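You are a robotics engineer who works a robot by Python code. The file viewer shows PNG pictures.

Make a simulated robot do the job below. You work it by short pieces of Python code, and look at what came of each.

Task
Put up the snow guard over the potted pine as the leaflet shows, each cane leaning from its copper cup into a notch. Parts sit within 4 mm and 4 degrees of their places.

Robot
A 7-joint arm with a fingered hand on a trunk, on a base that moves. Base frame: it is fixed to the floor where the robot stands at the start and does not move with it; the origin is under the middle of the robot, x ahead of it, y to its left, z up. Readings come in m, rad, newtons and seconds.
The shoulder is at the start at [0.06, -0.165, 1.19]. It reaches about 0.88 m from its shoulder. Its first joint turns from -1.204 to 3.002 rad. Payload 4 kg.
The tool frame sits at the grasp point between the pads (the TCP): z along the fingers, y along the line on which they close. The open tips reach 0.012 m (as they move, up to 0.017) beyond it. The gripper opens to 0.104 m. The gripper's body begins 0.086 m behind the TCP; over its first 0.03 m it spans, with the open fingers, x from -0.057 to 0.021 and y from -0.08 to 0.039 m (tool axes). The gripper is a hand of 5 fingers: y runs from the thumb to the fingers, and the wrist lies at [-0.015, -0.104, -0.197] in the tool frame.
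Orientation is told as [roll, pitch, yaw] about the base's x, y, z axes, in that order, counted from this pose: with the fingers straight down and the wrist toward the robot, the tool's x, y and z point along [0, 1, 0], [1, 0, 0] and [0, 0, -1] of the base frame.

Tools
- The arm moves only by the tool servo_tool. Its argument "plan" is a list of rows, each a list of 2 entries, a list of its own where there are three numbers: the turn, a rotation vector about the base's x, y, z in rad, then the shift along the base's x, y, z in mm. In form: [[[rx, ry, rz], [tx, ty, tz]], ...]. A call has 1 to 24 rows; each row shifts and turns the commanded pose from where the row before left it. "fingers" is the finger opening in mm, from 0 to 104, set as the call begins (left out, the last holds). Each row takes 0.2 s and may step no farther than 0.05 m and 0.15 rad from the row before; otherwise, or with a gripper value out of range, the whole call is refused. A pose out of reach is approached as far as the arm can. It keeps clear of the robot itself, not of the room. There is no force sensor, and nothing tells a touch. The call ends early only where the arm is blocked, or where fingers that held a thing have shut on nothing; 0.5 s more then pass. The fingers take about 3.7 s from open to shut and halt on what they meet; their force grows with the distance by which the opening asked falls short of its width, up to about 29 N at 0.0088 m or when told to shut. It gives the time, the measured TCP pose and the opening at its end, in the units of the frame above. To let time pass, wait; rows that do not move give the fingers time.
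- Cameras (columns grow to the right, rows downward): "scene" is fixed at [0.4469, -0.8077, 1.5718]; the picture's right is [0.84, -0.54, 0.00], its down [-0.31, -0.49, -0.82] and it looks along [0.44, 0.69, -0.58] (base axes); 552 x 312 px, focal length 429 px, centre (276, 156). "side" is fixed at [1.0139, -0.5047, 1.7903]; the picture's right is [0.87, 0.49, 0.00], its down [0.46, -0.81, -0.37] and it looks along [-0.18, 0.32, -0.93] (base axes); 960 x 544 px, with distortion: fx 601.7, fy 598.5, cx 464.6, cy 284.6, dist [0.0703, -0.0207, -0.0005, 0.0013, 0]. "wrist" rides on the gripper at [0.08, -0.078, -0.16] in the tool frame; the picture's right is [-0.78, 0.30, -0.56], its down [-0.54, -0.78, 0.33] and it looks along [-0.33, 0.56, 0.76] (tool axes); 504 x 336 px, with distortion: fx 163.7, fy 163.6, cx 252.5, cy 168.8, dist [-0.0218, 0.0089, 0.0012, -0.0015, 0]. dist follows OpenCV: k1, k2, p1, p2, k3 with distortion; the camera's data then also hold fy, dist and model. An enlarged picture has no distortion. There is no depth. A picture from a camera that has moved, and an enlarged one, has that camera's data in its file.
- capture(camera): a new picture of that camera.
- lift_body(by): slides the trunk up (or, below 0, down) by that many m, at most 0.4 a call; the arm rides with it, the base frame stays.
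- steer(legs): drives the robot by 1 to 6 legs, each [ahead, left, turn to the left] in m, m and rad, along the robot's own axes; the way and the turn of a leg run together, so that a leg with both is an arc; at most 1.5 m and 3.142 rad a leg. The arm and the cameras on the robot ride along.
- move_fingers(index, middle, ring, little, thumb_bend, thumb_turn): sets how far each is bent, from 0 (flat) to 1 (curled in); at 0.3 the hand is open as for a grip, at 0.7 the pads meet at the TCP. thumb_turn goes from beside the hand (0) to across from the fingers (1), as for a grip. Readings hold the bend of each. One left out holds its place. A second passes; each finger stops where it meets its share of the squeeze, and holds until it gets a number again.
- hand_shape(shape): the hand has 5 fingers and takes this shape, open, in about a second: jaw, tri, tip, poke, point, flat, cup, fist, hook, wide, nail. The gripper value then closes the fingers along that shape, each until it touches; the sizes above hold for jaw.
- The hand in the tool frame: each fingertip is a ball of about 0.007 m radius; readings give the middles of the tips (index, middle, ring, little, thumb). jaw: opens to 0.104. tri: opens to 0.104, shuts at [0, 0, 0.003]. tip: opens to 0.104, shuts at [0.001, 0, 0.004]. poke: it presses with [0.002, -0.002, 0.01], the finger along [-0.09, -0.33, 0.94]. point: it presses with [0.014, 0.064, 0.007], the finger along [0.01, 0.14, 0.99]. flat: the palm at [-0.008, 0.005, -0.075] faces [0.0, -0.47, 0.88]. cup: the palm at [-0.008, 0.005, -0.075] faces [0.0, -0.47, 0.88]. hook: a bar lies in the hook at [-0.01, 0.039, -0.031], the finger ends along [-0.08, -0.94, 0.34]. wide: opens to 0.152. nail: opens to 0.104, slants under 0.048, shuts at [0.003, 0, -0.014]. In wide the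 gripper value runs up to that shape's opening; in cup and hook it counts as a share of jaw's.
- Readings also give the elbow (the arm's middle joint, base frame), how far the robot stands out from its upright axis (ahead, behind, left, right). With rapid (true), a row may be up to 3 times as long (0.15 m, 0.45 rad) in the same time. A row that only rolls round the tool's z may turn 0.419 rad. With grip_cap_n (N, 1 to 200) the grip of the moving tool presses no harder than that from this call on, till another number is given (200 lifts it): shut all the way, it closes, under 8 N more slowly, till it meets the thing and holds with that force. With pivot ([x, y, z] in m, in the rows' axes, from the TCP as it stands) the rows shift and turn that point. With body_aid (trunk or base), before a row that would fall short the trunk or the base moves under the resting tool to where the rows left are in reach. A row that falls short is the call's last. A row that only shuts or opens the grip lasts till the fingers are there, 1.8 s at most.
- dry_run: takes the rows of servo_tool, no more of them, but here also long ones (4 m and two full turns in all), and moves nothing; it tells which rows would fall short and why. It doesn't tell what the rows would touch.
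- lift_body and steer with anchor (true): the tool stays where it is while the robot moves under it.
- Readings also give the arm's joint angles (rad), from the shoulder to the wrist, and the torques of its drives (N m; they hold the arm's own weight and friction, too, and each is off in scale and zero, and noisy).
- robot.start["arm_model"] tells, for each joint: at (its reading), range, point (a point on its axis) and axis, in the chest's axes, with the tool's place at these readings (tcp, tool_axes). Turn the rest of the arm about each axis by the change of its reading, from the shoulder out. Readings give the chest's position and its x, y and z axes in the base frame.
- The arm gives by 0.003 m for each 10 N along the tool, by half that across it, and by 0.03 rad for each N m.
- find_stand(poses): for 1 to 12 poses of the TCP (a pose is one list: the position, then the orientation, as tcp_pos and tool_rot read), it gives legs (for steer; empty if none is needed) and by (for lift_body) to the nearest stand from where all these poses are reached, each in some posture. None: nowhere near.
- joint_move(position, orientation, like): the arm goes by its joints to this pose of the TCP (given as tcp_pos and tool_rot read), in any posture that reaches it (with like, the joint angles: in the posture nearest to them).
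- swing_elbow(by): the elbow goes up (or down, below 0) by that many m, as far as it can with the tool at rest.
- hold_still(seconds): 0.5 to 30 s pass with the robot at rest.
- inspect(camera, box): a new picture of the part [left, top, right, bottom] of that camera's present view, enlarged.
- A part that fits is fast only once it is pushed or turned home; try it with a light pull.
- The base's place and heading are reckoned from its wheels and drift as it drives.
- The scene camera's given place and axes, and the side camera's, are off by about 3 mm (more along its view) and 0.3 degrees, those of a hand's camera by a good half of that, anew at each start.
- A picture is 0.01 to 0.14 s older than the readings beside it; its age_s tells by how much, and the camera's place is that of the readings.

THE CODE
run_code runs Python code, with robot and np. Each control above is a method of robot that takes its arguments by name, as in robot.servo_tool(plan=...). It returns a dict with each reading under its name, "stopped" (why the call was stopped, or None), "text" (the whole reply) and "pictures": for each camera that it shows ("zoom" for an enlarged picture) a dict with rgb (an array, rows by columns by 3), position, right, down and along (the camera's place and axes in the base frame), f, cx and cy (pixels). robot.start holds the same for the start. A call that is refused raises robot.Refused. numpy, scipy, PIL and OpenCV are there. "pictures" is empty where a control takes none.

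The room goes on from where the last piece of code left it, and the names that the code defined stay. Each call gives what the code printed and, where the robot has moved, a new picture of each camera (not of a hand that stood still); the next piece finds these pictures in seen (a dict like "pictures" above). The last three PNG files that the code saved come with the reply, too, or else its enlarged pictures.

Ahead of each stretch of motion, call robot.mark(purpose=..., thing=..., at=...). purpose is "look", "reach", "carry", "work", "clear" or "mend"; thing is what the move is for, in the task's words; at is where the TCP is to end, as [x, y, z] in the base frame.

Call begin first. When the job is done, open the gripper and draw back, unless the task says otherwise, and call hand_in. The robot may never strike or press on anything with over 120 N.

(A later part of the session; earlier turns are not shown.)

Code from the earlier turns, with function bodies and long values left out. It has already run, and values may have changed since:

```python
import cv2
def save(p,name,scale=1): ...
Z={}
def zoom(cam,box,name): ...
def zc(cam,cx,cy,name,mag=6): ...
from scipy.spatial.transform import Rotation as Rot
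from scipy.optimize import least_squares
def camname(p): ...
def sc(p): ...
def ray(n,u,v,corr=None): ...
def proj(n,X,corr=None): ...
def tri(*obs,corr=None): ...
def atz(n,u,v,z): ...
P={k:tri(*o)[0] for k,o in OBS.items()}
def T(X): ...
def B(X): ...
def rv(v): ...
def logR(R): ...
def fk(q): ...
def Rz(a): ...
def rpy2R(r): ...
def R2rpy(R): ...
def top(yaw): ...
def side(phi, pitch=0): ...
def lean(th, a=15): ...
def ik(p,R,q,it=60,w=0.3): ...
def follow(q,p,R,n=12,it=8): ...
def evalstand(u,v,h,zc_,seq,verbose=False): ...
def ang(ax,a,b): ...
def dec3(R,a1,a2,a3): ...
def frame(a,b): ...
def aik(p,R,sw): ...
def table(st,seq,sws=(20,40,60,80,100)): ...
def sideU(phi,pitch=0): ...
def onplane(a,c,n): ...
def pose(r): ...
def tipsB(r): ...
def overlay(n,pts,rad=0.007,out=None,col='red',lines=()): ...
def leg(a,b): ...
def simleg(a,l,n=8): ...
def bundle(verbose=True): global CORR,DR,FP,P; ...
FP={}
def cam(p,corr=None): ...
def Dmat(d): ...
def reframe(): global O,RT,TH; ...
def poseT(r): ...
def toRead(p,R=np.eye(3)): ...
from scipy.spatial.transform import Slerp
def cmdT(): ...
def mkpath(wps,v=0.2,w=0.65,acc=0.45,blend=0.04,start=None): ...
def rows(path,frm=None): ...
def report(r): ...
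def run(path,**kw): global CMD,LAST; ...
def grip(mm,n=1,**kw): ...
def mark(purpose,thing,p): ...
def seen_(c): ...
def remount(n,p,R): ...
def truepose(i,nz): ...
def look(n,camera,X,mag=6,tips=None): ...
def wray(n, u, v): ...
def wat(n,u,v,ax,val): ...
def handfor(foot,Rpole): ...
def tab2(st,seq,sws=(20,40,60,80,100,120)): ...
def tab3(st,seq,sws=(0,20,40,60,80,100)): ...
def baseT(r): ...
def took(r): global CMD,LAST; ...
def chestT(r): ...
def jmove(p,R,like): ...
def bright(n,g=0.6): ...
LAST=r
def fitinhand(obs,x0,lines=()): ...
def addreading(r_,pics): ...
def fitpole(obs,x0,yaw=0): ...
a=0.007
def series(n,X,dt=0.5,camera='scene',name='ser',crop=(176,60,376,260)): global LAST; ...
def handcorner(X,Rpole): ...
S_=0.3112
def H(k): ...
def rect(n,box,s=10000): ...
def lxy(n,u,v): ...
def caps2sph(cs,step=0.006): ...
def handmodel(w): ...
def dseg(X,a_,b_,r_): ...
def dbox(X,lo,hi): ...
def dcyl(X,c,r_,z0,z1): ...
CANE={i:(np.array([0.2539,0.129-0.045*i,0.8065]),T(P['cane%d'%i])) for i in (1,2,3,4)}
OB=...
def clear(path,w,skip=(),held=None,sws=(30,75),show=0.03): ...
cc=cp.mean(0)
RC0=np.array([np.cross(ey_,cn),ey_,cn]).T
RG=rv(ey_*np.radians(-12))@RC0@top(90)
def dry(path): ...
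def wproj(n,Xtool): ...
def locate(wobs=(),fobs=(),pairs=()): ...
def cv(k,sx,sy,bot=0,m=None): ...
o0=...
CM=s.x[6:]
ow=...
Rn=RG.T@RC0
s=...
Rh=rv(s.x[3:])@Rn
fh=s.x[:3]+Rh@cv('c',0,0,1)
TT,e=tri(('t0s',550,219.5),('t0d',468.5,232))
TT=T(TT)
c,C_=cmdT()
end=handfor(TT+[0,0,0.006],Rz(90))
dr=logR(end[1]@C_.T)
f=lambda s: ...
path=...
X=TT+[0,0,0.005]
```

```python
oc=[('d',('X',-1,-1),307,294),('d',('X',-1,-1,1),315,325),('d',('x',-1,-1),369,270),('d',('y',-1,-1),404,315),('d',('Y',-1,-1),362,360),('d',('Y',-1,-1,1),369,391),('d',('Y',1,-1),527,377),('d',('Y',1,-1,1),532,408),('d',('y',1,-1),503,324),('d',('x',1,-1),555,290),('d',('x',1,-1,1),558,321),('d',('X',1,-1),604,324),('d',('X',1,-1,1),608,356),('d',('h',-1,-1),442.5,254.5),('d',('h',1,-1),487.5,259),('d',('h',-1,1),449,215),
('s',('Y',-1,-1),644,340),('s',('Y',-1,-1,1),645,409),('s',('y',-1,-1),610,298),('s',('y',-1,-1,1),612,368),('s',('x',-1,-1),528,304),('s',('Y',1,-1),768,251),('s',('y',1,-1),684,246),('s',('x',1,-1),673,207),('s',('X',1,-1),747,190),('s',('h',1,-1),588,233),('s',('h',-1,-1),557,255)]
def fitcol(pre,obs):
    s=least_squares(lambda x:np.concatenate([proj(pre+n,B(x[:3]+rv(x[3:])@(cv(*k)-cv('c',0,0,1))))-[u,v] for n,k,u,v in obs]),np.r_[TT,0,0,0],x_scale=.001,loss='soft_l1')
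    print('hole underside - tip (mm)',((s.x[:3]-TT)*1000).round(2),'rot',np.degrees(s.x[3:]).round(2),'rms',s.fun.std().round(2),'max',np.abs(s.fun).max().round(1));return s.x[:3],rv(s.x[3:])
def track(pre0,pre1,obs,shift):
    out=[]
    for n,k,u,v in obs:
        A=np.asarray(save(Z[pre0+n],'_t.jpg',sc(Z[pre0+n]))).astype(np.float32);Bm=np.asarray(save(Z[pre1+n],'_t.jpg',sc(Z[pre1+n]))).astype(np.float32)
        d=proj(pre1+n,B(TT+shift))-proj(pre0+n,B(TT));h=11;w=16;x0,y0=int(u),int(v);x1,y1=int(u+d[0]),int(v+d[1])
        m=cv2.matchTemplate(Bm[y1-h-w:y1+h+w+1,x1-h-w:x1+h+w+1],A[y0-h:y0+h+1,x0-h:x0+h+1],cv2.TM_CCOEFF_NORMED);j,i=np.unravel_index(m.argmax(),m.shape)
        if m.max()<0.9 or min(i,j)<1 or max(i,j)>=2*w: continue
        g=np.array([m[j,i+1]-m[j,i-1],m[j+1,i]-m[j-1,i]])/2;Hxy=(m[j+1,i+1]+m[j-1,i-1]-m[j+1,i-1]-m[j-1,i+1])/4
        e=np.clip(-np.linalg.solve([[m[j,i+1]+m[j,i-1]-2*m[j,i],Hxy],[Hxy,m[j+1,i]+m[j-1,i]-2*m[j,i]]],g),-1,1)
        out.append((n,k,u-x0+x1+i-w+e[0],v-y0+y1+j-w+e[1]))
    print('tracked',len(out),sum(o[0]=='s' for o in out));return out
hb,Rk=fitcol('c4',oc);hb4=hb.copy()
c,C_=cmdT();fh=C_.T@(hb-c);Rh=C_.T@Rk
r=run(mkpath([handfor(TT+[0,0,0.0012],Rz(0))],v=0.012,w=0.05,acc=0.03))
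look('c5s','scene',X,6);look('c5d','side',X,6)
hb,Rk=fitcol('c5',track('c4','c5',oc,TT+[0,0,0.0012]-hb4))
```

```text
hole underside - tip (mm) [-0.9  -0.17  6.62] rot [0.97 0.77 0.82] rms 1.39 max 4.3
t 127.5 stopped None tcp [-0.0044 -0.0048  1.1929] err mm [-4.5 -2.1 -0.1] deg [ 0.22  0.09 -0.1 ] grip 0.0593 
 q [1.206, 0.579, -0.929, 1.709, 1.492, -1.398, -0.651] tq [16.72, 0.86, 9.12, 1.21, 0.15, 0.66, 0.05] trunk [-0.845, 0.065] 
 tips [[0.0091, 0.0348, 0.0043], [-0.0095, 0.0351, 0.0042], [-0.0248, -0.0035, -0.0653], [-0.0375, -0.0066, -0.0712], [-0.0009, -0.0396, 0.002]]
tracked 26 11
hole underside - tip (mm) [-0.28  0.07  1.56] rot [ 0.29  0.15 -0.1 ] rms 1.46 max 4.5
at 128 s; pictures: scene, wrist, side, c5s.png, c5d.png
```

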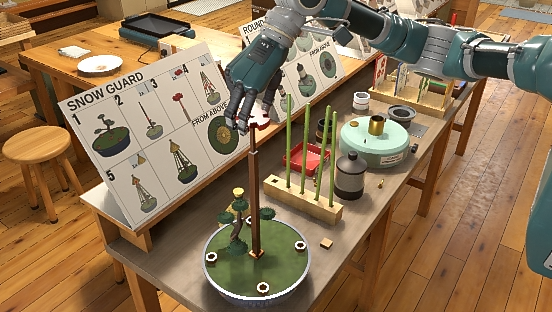

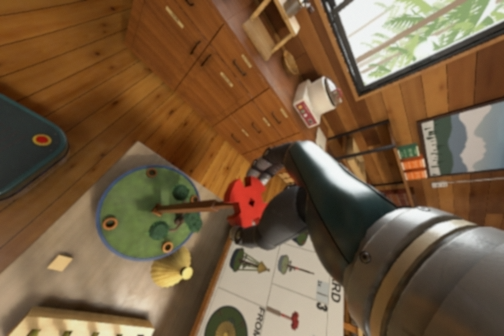

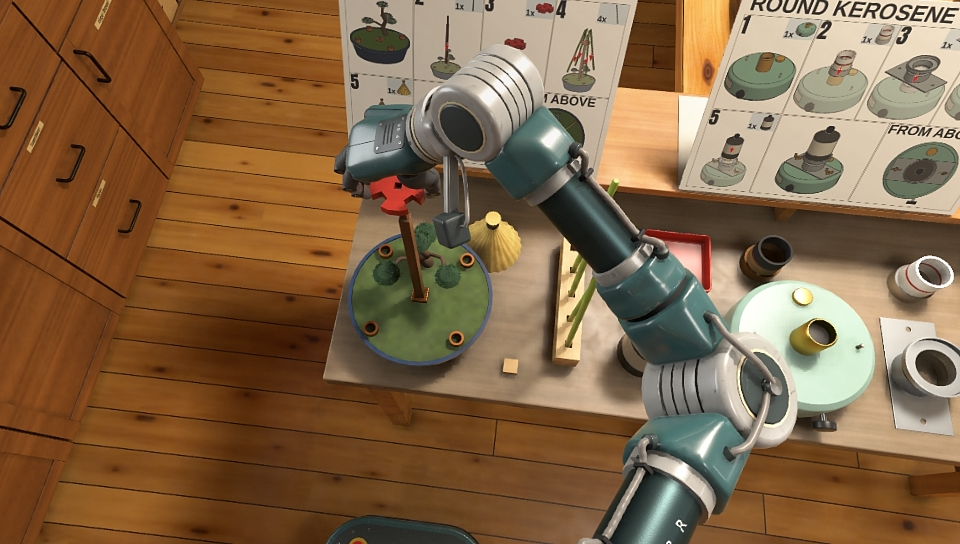

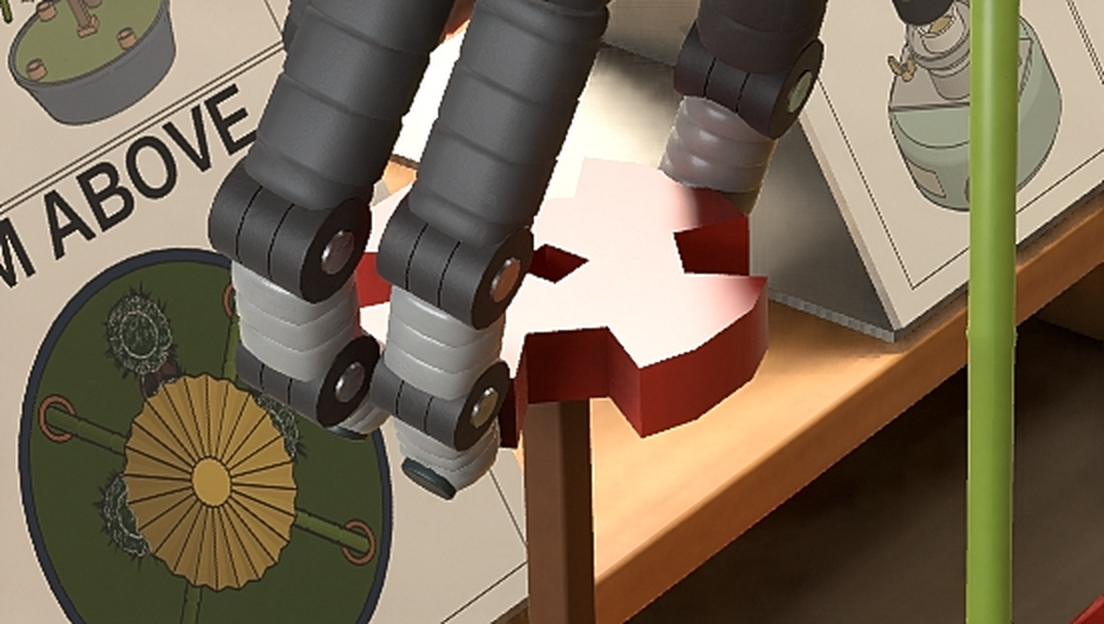

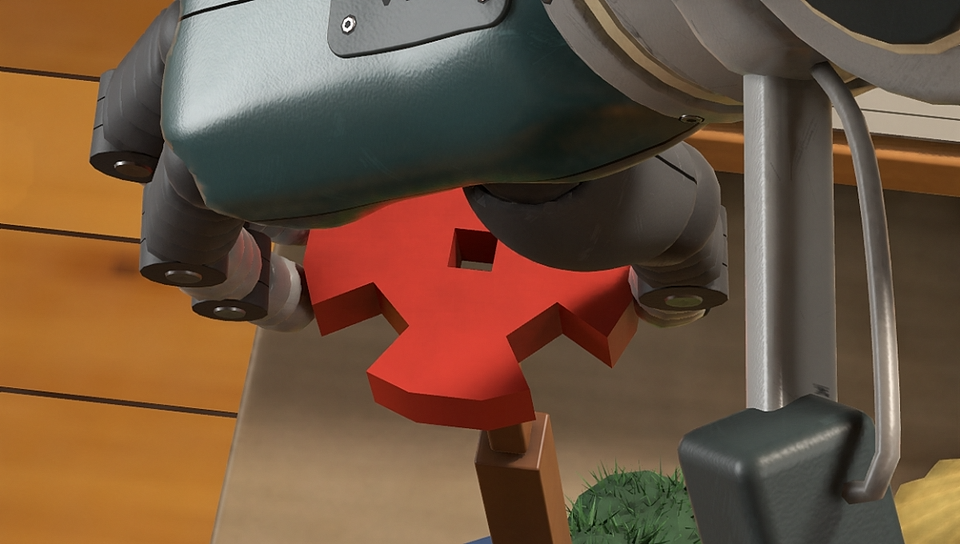

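```python
c,C_=cmdT();d=TT-hb
r=run([(c+[d[0]*1.2,d[1],-0.0006],C_),(c+[d[0]*1.2,d[1],-0.0013],C_),(c+[d[0]*1.2,d[1],-0.002],C_),(c+[d[0]*1.2,d[1],-0.003],C_),(c+[d[0]*1.2,d[1],-0.004],C_)])
look('c6s','scene',X,6);look('c6d','side',X,6)
hb,Rk=fitcol('c6',track('c4','c6',oc,TT+[0,0,-0.0015]-hb4))
```

```text
t 128.7 stopped None tcp [-0.0043 -0.0042  1.1887] err mm [-4.8 -1.4 -0.3] deg [ 0.28  0.09 -0.09] grip 0.0604 
 q [1.199, 0.581, -0.93, 1.71, 1.489, -1.393, -0.653] tq [16.74, 1.11, 9.1, 1.89, 0.15, 0.68, 0.1] trunk [-0.845, 0.065] 
 tips [[0.0091, 0.0349, 0.004], [-0.0078, 0.0345, 0.0043], [-0.0248, -0.0035, -0.0653], [-0.0375, -0.0066, -0.0712], [0.0002, -0.0395, 0.0026]]
tracked 25 10
hole underside - tip (mm) [-0.13 -0.25 -2.62] rot [-0.31 -0.17 -0.41] rms 1.42 max 4.1
at 129 s; pictures: scene, wrist, side, c6s.png, c6d.png
```

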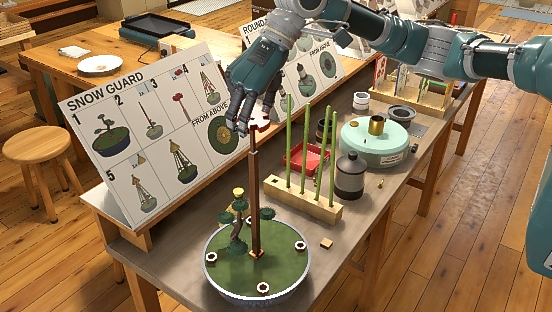

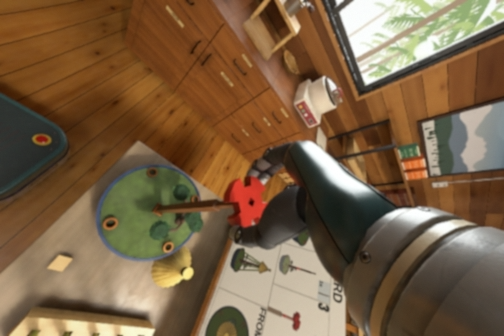

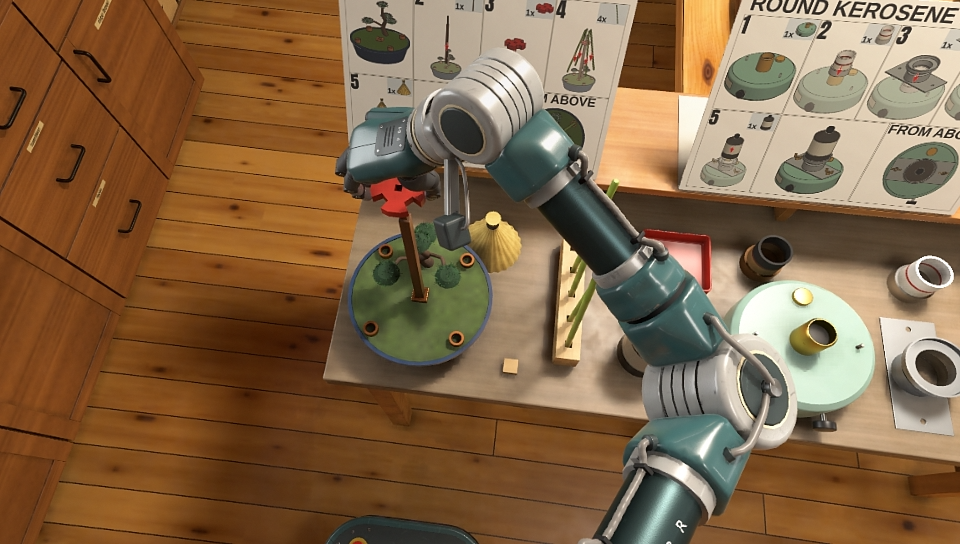

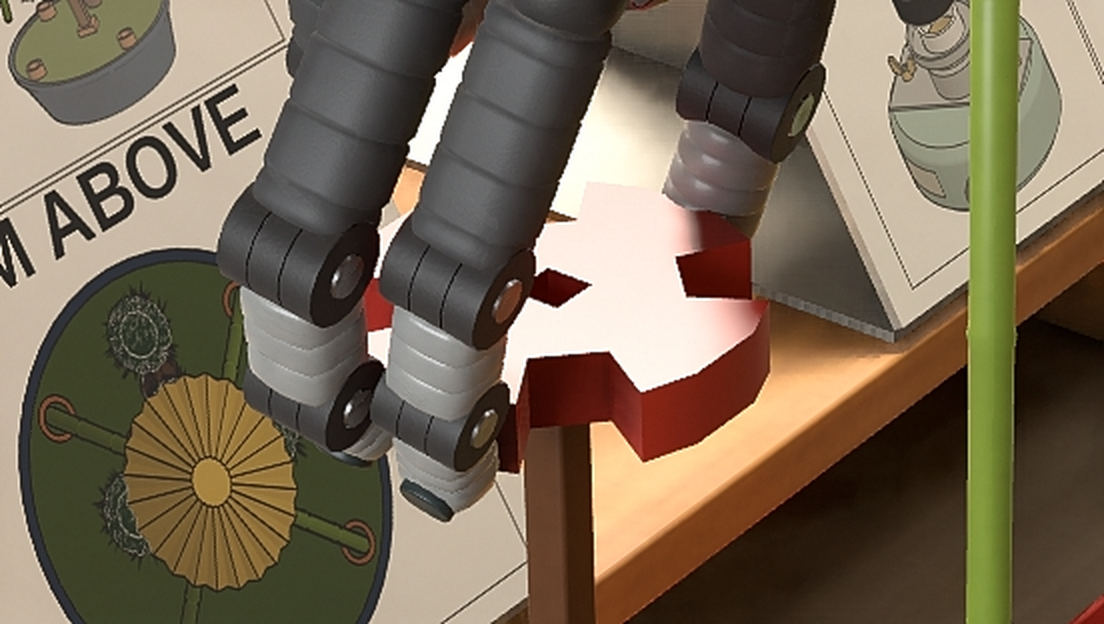

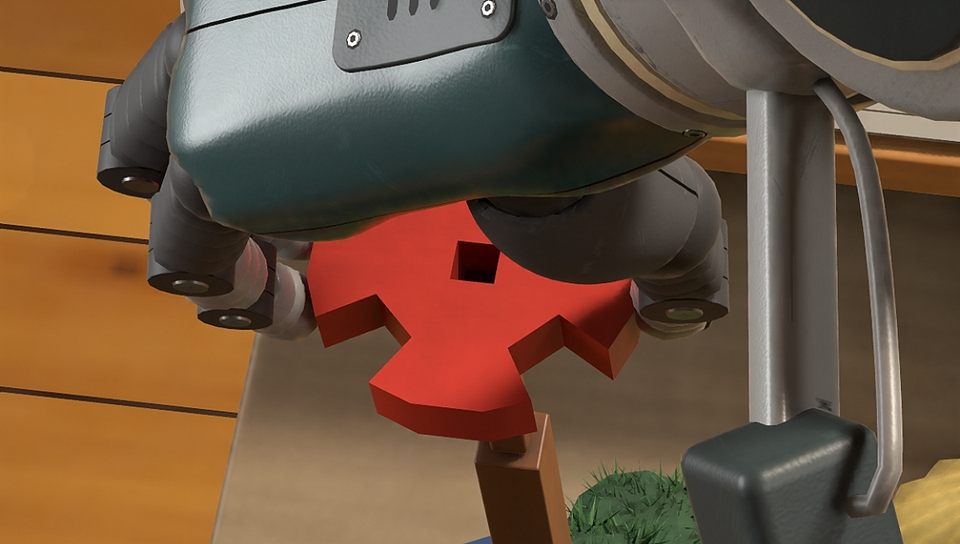

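```python
c,C_=cmdT()
r=run(mkpath([(c+[0.0002,0.0003,-0.045],C_),(c+[0.0003,0.0004,-0.0585],C_,0.02)],v=0.04,acc=0.06))
X2=TT+[0,0,-0.04]
look('c7s','scene',X2,5);look('c7d','side',X2,6);zc('wrist',252,200,'c7w',3)
```

```text
t 131.6 stopped None tcp [-0.0029 -0.0048  1.1313] err mm [-3.6 -2.5  0.8] deg [ 0.22  0.09 -0.04] grip 0.0604 
 q [1.105, 0.604, -0.981, 1.714, 1.438, -1.293, -0.703] tq [16.12, 1.98, 9.31, 1.84, 0.28, 0.64, 0.06] trunk [-0.845, 0.065] 
 tips [[0.0091, 0.0349, 0.004], [-0.0078, 0.0345, 0.0043], [-0.0248, -0.0035, -0.0653], [-0.0375, -0.0066, -0.0712], [0.0002, -0.0395, 0.0026]]
at 132 s; pictures: scene, wrist, side, c7s.png, c7d.png, c7w.png
```

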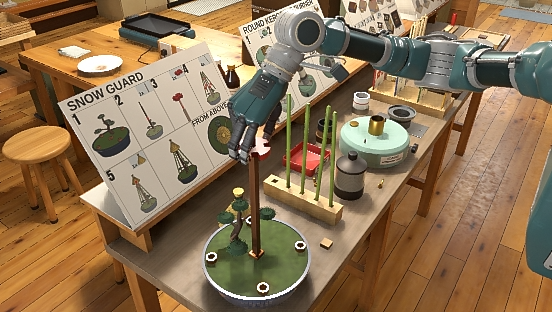

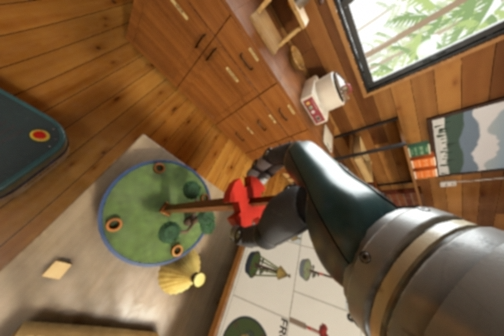

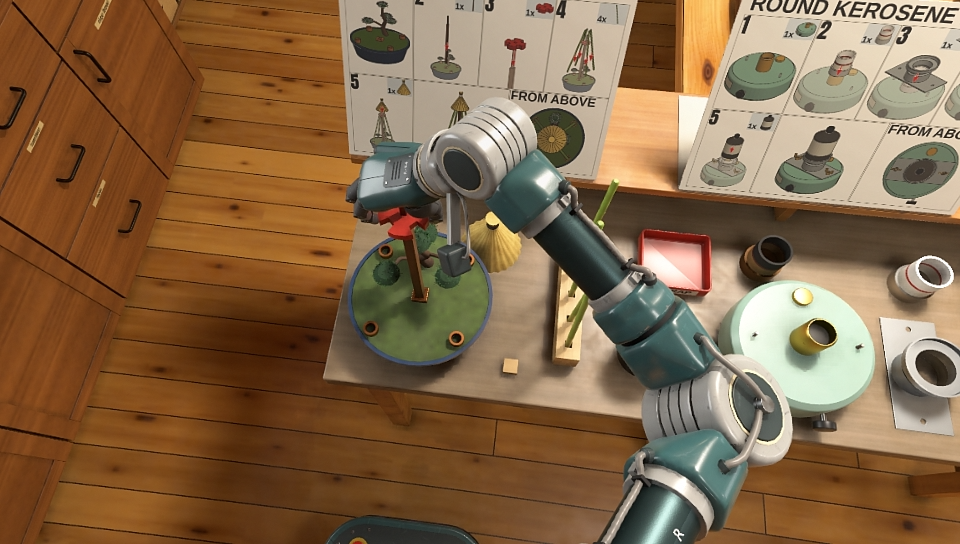

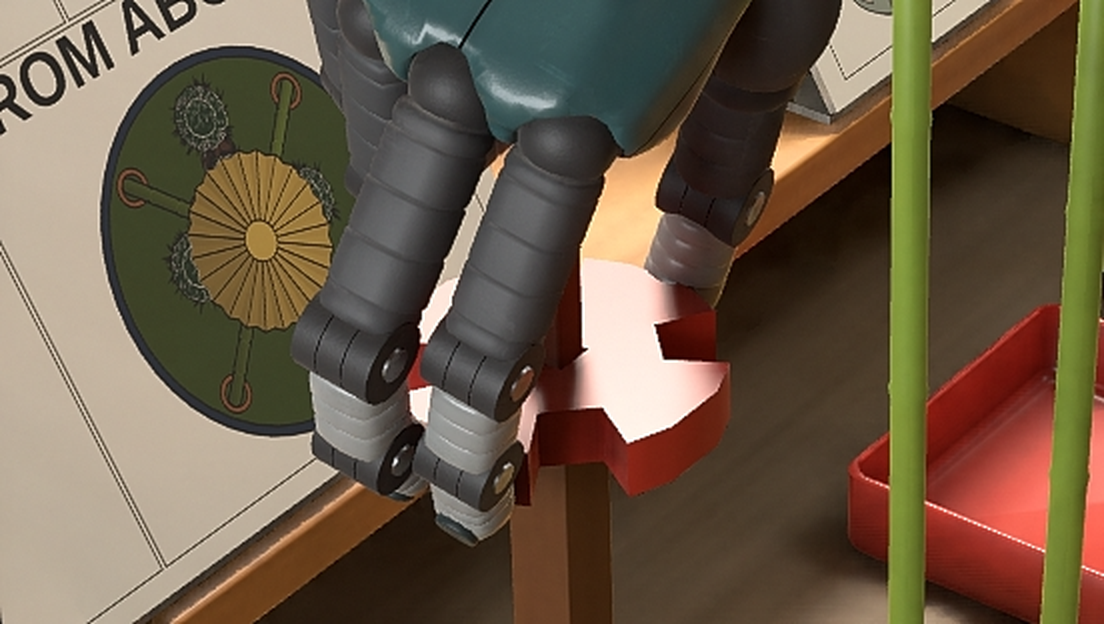

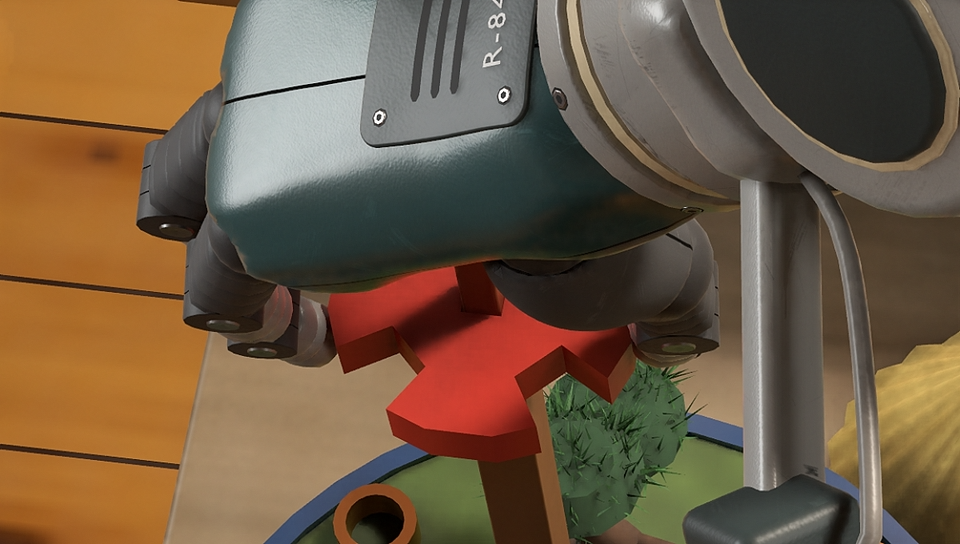

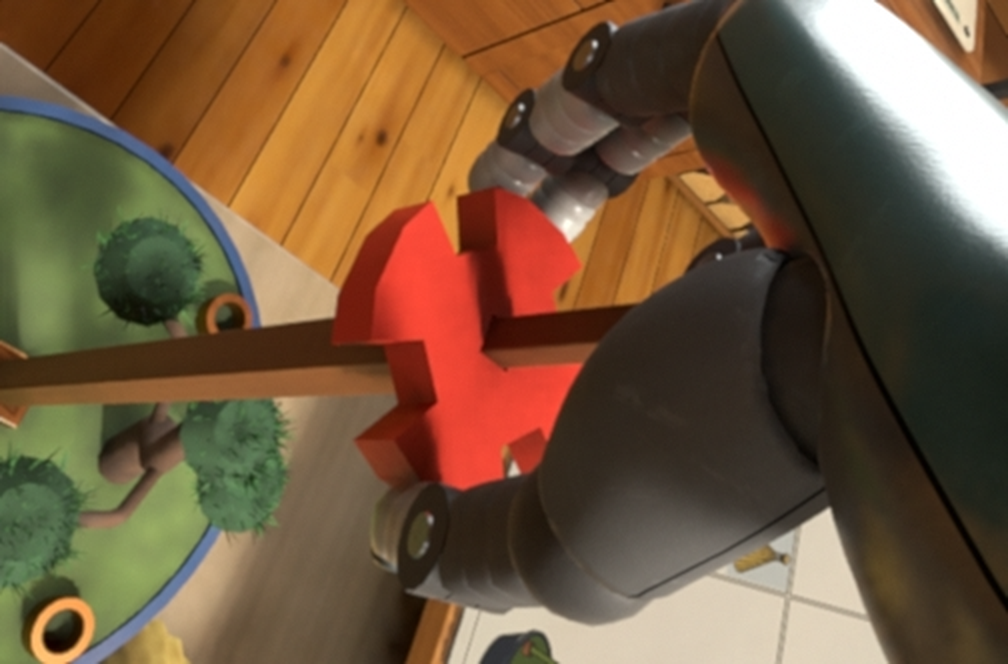

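```python
hb,Rk=fitcol('c7',[('d',('X',-1,-1),336,345),('d',('x',-1,-1),394,324),('d',('y',-1,-1),426,367),('d',('Y',-1,-1),386,409),('d',('Y',1,-1),537,427),('d',('y',1,-1),515,376),('d',('x',1,-1),562,345),('d',('X',1,-1),607,377),('s',('Y',-1,-1),628,443),('s',('y',-1,-1),602,408),('s',('x',-1,-1),538,413),('s',('Y',1,-1),730,363),('s',('x',1,-1),654,324)]);print(hb)
SG=0.175;LC=0.319
def align(ax): # smallest turn taking the vertical to ax
    ax=ax/np.linalg.norm(ax);w=np.cross([0,0,1],ax);return rv(w/max(np.linalg.norm(w),1e-9)*np.arccos(ax[2]))
def pickpose(i,phi):
    lo,hi=CANE[i];ax=(hi-lo)/np.linalg.norm(hi-lo);R=align(ax)@sideU(phi);return hi-ax*(LC-SG)-R@[0,-0.0007,0.0035],R,ax
def placepose(th,phi,ang=15,rf=0.103,zf=0.840):
    L=lean(th,ang);R=L@sideU(phi);f=Rz(th)@[rf,0,zf];return f+L[:,2]*SG-R@[0,-0.0007,0.0035],R
OB['collar']=lambda X:dcyl(X,[0,0],0.0325,1.12,1.133)
def standing(th): return lambda X:dseg(X,Rz(th)@[0.103,0,0.842],Rz(th)@[0.021,0,1.145],0.0055)
keep=dict(OB);seq=[]
for i,ph,th,pp in ((4,45,135,45),(3,45,225,55),(2,55,45,130),(1,55,315,100)):
    p,R,ax=pickpose(i,ph);del OB['cane%d'%i];print(i,end=' pick ');clear([(p-R[:,2]*d,R) for d in (0,0.03)],28);seq.append(('pick%d'%i,(p,R)))
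    p,R=placepose(th,pp);print('  place ',end='');clear([(p-R[:,2]*d,R) for d in (0,0.02,0.04)],28);OB['s%d'%th]=standing(th);seq.append(('place%d'%th,(p,R)))
OB=keep
table((*baseT(LAST),1.35),seq)
for i in CANE:
    lo,hi=CANE[i];print(i,[proj(n,B(lo+(hi-lo)*0.07)).round(0) for n in ('col','rk1','q1s')])
```

```text
hole underside - tip (mm) [  0.43  -0.12 -60.58] rot [ 0.71 -0.63 -0.37] rms 1.01 max 2.3
[ 0.0001 -0.0006  1.121 ]
4 pick clear: cane3 17mm(finger@0) | rows 2
  place clear: pole 18mm(thumb@0), tree 19mm(thumb@0) | rows 3
3 pick clear: cane2 17mm(finger@0) | rows 2
  place clear:  | rows 3
2 pick clear:  | rows 2
  place clear: pole 8mm(finger@0), tree 10mm(finger@0) | rows 3
1 pick clear:  | rows 2
  place clear: pole 30mm(finger@0) | rows 3
pick4     0.02  0.08  0.18  0.30  0.44 [ 1.8  2.2  1.3 -2.6] |  0.62  0.70  0.70  0.70  0.66 [ 1.8 -1.4 -0.6  0.2] | 
place135  0.21  0.26  0.35  0.35  0.16 [ 1.3  2.1  1.5 -2.7] |  0.42  0.52  0.52  0.35  0.22 [ 1.3 -1.0 -1.5  0.5] | 
pick3     0.36  0.28  0.34  0.44  0.57 [ 1.7  2.1  1.3 -2.4] |  0.62  0.82  0.82  0.82  0.70 [ 1.7 -1.5 -0.5  0.4] | 
place225  0.03 -0.11  0.10  0.22 -0.01 [ 1.9  2.6  1.6 -2.7] |  0.61  0.64  0.54  0.38  0.27 [ 1.9 -0.8 -1.3  0.0] | 
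pick2     0.62  0.58  0.49  0.54  0.64 [ 1.6  2.0  1.0 -2.4] | -0.20  0.86  0.94  0.94  0.94 [ 1.6 -1.6 -0.6  0.6] | 
place45   0.67  0.88  1.05  1.18  0.93 [ 1.3 -0.4  0.8 -0.6] | -0.01  0.06  0.20  0.10 -0.18 [ 1.3  2.3 -1.0  2.8] | 
pick1     0.64  0.40  0.46  0.58  0.71 [ 1.4  2.1  0.9 -2.3] |  0.28  0.86  1.06  1.06  0.98 [ 1.4 -1.2 -0.7  0.7] | 
place315  0.52  0.52  0.52 -0.03  0.49 [ 2.0 -2.0  0.8  0.7] |  0.52  0.52  0.52  0.52  0.52 [ 2.0  1.1 -0.8 -2.5] | 
1 [array([ 681., -179.]), array([474., 271.]), array([499., 263.])]
2 [array([668., -31.]), array([460., 419.]), array([667., 342.])]
3 [array([662., 118.]), array([455., 568.]), array([843., 415.])]
4 [array([649., 266.]), array([441., 716.]), array([1014.,  494.])]
at 132 s; pictures: none, as the robot has not moved
```

```python
c,C_=cmdT();p4,R4,ax4=pickpose(4,45)
Rm=Slerp([0,1],Rot.from_matrix([top(95),R4]))(0.45).as_matrix()
wpsA=[(c+[0,0,0.055],C_,0.1),([0.07,-0.07,1.19],top(140)),([0.15,-0.13,1.06],Rm),(p4-R4[:,2]*0.09,R4),(p4-R4[:,2]*0.03,R4,0.08)]
path=mkpath(wpsA,v=0.2,w=0.7);print(np.degrees(np.linalg.norm(logR(R4@C_.T))))
clear(path[:6],80);clear(path[6:],np.maximum(80-5.6*np.arange(len(path)-6),28))
dry(path)
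pp,RP=placepose(135,45)
sub=path[2::3]+[(p4,R4),(p4+[0,0,0.1],R4),([0,-0.12,1.07],R4),([-0.11,-0.03,1.07],RP),(pp,RP)]
dry(sub)
cc_,Rc=chestT(LAST);q=np.array(LAST['joint angles'])
for j,(p,R) in enumerate(path):
    q,e,pts=ik(Rc.T@(p-cc_),Rc.T@R,q,it=10,w=0.03)
    if j%3==0: print(j,q.round(2),(Rc@pts[3]+cc_).round(2),(Rc@pts[5]+cc_).round(2))
```

```text
86.62777228509907
clear: pole 3mm(curled@0), collar 7mm(finger@0) | rows 6
clear: pole 6mm(finger@0), cane4 23mm(thumb@20) | rows 21
every row is in reach
every row is in reach
0 [ 1.12  0.61 -0.97  1.7   1.46 -1.3  -0.72] [ 0.33 -0.23  1.24] [ 0.1  -0.03  1.34]
3 [ 1.2   0.63 -0.96  1.73  1.5  -1.35 -0.62] [ 0.34 -0.22  1.26] [ 0.11 -0.04  1.38]
6 [ 1.16  0.8  -0.93  1.95  1.42 -1.31 -0.15] [ 0.38 -0.26  1.26] [ 0.14 -0.09  1.39]
9 [ 1.1   0.97 -0.96  2.19  1.19 -1.31  0.29] [ 0.42 -0.3   1.27] [ 0.15 -0.16  1.37]
12 [ 0.96  1.   -1.16  2.45  0.52 -1.48  0.61] [ 0.43 -0.33  1.24] [ 0.12 -0.24  1.29]
15 [ 0.77  0.92 -1.43  2.44 -0.18 -1.73  0.7 ] [ 0.41 -0.34  1.19] [ 0.09 -0.29  1.19]
18 [ 0.68  0.88 -1.64  2.25 -0.63 -1.67  0.55] [ 0.4  -0.35  1.17] [ 0.09 -0.31  1.09]
21 [ 0.6   0.85 -1.76  1.98 -0.98 -1.6   0.47] [ 0.39 -0.36  1.15] [ 0.11 -0.32  1.  ]
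24 [ 0.59  0.89 -1.7   1.9  -1.01 -1.49  0.5 ] [ 0.4  -0.37  1.16] [ 0.14 -0.3   0.98]
at 132 s; pictures: scene, wrist, side
```

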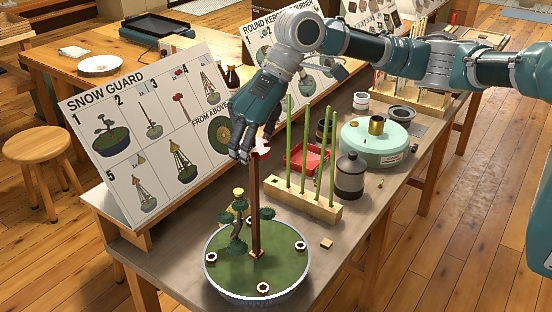

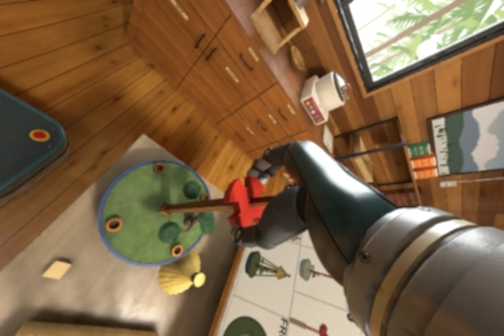

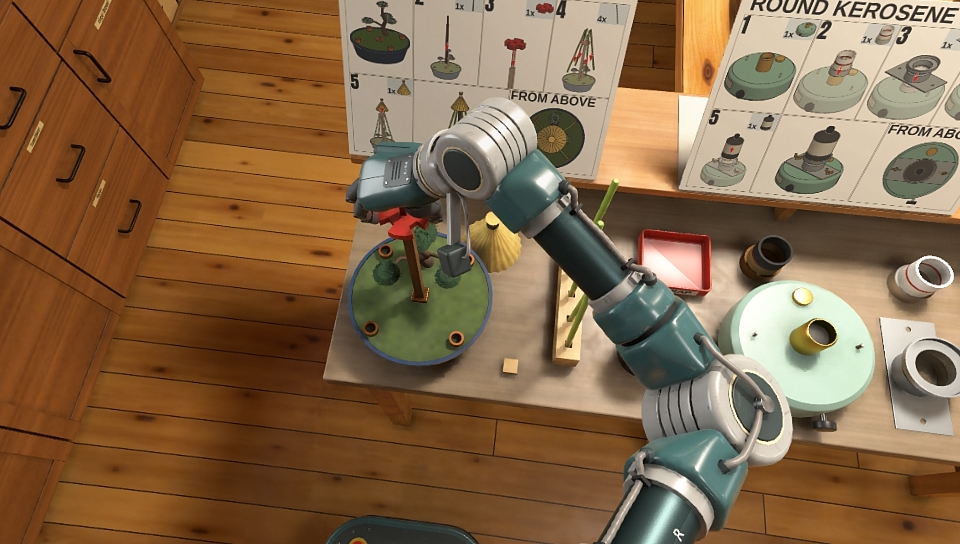

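```python
dr=logR(R4@C_.T);f=lambda s:rv(dr*s)@C_
wpsA=[(c+[0,0.002,0.065],C_,0.12),([0.10,-0.07,1.17],f(0.35)),(p4-R4[:,2]*0.085+[0,0,0.01],f(0.95)),(p4-R4[:,2]*0.03,R4,0.08)]
path=mkpath(wpsA,v=0.2,w=0.6);clear(path,80)
q=np.array(LAST['joint angles'])
for j,(p,R) in enumerate(path):
    q,e,pts=ik(Rc.T@(p-cc_),Rc.T@R,q,it=10,w=0.03)
    if j%4==0: print(j,q.round(2))
assert dry(path) and dry(path[2::3]+[(p4,R4),(p4+[0,0,0.1],R4),([0,-0.12,1.07],R4),([-0.11,-0.03,1.07],RP),(pp,RP)])
mark('clear','red notched collar',wpsA[0][0])
r=run([(c,C_)],fingers=80)
assert r['grip_width']>0.074
mark('reach','cane',p4)
r=run(path)
look('k1s','scene',p4,4.5,r);look('k1d','side',p4-R4[:,2]*0.04,5,r);zc('wrist',200,170,'k1w',1.7)
```

```text
clear: pole 3mm(curled@0), collar 7mm(finger@0) | rows 20
0 [ 1.12  0.61 -0.97  1.69  1.46 -1.3  -0.72]
4 [ 1.19  0.74 -0.97  1.92  1.38 -1.32 -0.57]
8 [ 0.96  1.06 -1.06  2.41  0.7  -1.19 -0.26]
12 [ 0.47  1.03 -1.26  2.35 -0.49 -1.21  0.07]
16 [ 0.26  0.9  -1.29  1.98 -1.08 -1.29  0.35]
every row is in reach
every row is in reach
t 133.1 stopped None tcp [-0.0041 -0.0045  1.1311] err mm [-4.8 -2.1  0.6] deg [ 0.22  0.09 -0.1 ] grip 0.0815 
 q [1.105, 0.604, -0.981, 1.71, 1.438, -1.292, -0.705] tq [16.61, 1.77, 9.21, 2.19, 0.23, 0.59, 0.13] trunk [-0.845, 0.065] 
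 tips [[0.0078, 0.047, 0.0043], [-0.008, 0.0464, 0.0043], [-0.0251, -0.0082, -0.0586], [-0.0365, -0.007, -0.0643], [0.0002, -0.0484, 0.0026]]
t 137.6 stopped None tcp [ 0.2209 -0.0717  0.9611] err mm [-4.5 -2.9 -0.1] deg [-0.2   0.04  0.28] grip 0.0818 
 q [0.309, 0.892, -1.3, 1.878, -1.107, -1.267, 0.412] tq [8.28, 7.19, 5.65, 4.26, -0.86, -0.31, 0.2] trunk [-0.845, 0.065] 
 tips [[0.0078, 0.047, 0.0043], [-0.008, 0.0464, 0.0043], [-0.0253, -0.0066, -0.0561], [-0.0357, -0.0075, -0.0618], [0.0002, -0.0484, 0.0026]]
at 138 s; pictures: scene, wrist, side, k1s.png, k1d.png, k1w.png
```

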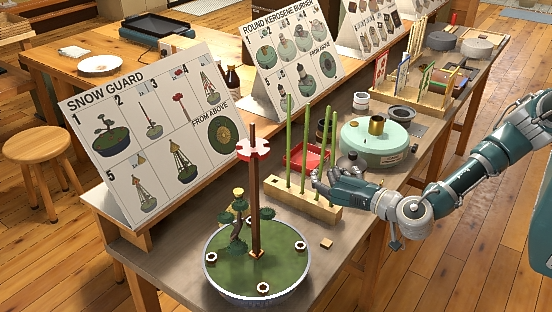

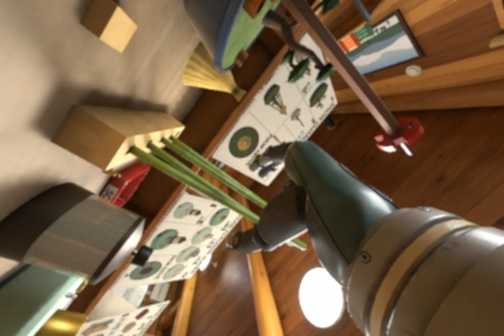

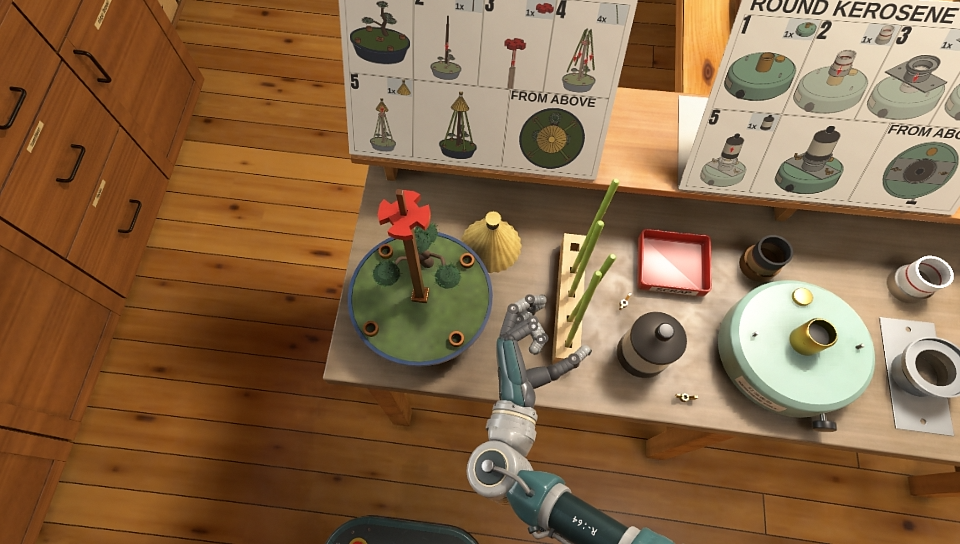

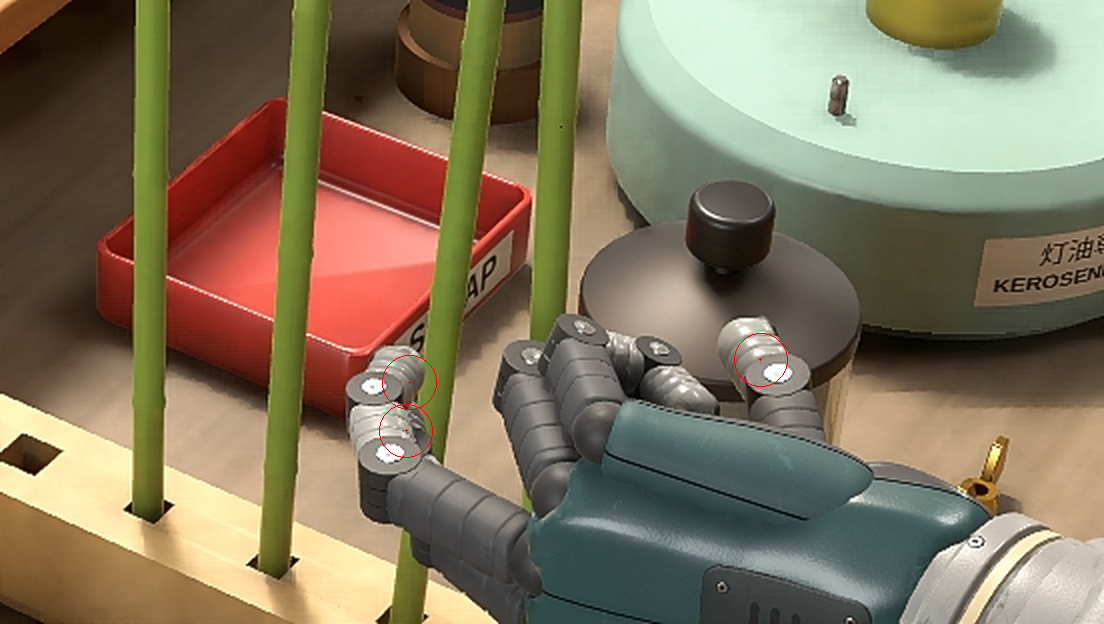

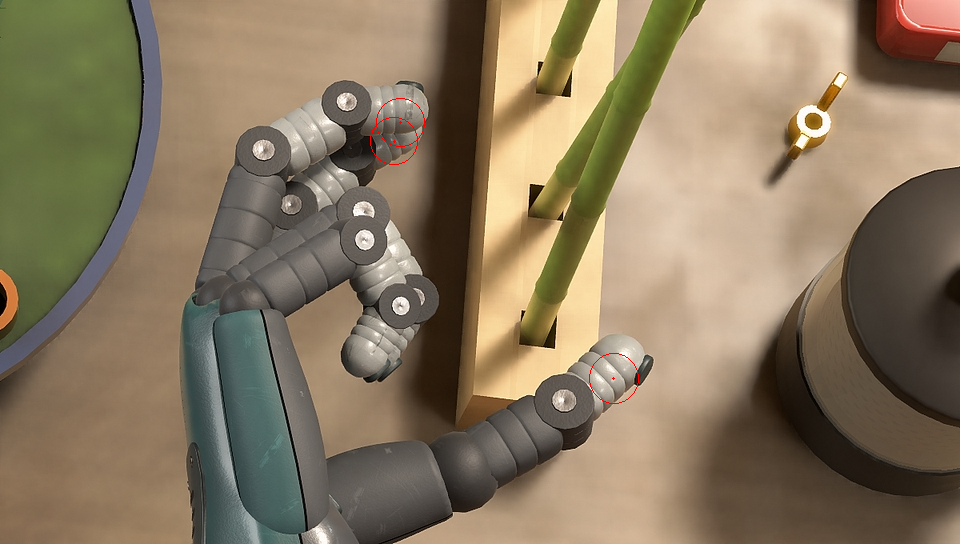

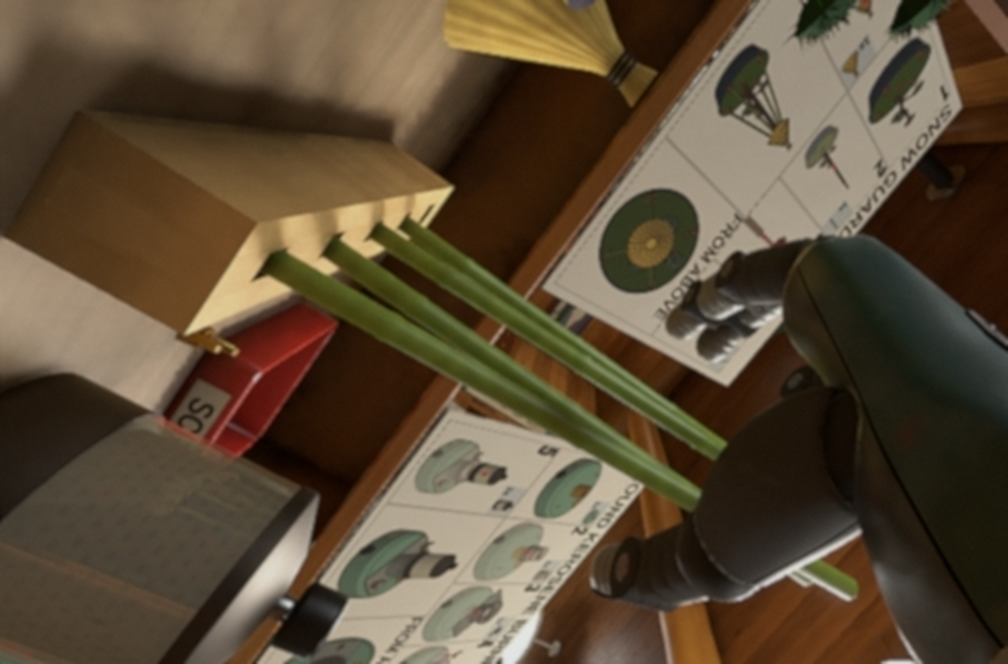

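```python
t=LAST['fingertips']
off,oR=locate([(T(P['rack1']),('k1w',256,224)),(T(P['rack2']),('k1w',186,335)),(T(P['rack3']),('k1w',456,185))],
 [(FP['s4'],('k1s',722,587),1.5),(FP['s2'],('k1s',850,620),1.5),(FP['r2'],('k1s',977,541),1.5),(t[1],('k1d',403,107),3),(t[4],('k1d',617,361),3)])
assert np.abs(off).max()<0.004
path=mkpath([(p4-off,R4)],v=0.02,acc=0.06)
r=run(path,fingers=22)
def tipsT(): c,C_=cmdT();return c+off+np.array(LAST['fingertips'])[[0,1,4]]@(oR@C_).T
look('k2s','scene',p4,5);look('k2d','side',p4-R4[:,2]*0.03,6);zc('wrist',250,200,'k2w',4)
gp=p4+R4@[0,-0.0007,0.0035]
overlay('k2d',B(tipsT()),lines=[(B(gp+ax4*0.009),B(gp-ax4*0.009))])
```

```text
true-cmd mm [-3.1  0.3  1.4] deg [-0.23  0.13  0.02] res [ 1.  -0.5 -1.1  0.2 -1.4  0.8 -0.1 -0.3 -0.2  1.3 -0.8 -0.7  1.4  1.2  0.8  2.1]
t 140.1 stopped None tcp [ 0.2453 -0.0504  0.9584] err mm [-4.4 -2.6 -1.3] deg [-0.24  0.08  0.28] grip 0.0226 
 q [0.333, 0.92, -1.278, 1.824, -1.093, -1.201, 0.468] tq [8.44, 7.39, 6.1, 4.34, -0.84, -0.42, 0.12] trunk [-0.845, 0.065] 
 tips [[0.0079, 0.0188, 0.0042], [-0.0082, 0.0187, 0.0034], [-0.0253, -0.0066, -0.0561], [-0.0367, -0.0076, -0.0622], [-0.0004, -0.0195, 0.0032]]
at 140 s; pictures: scene, wrist, side, k2s.png, k2w.png, k2d.png
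```

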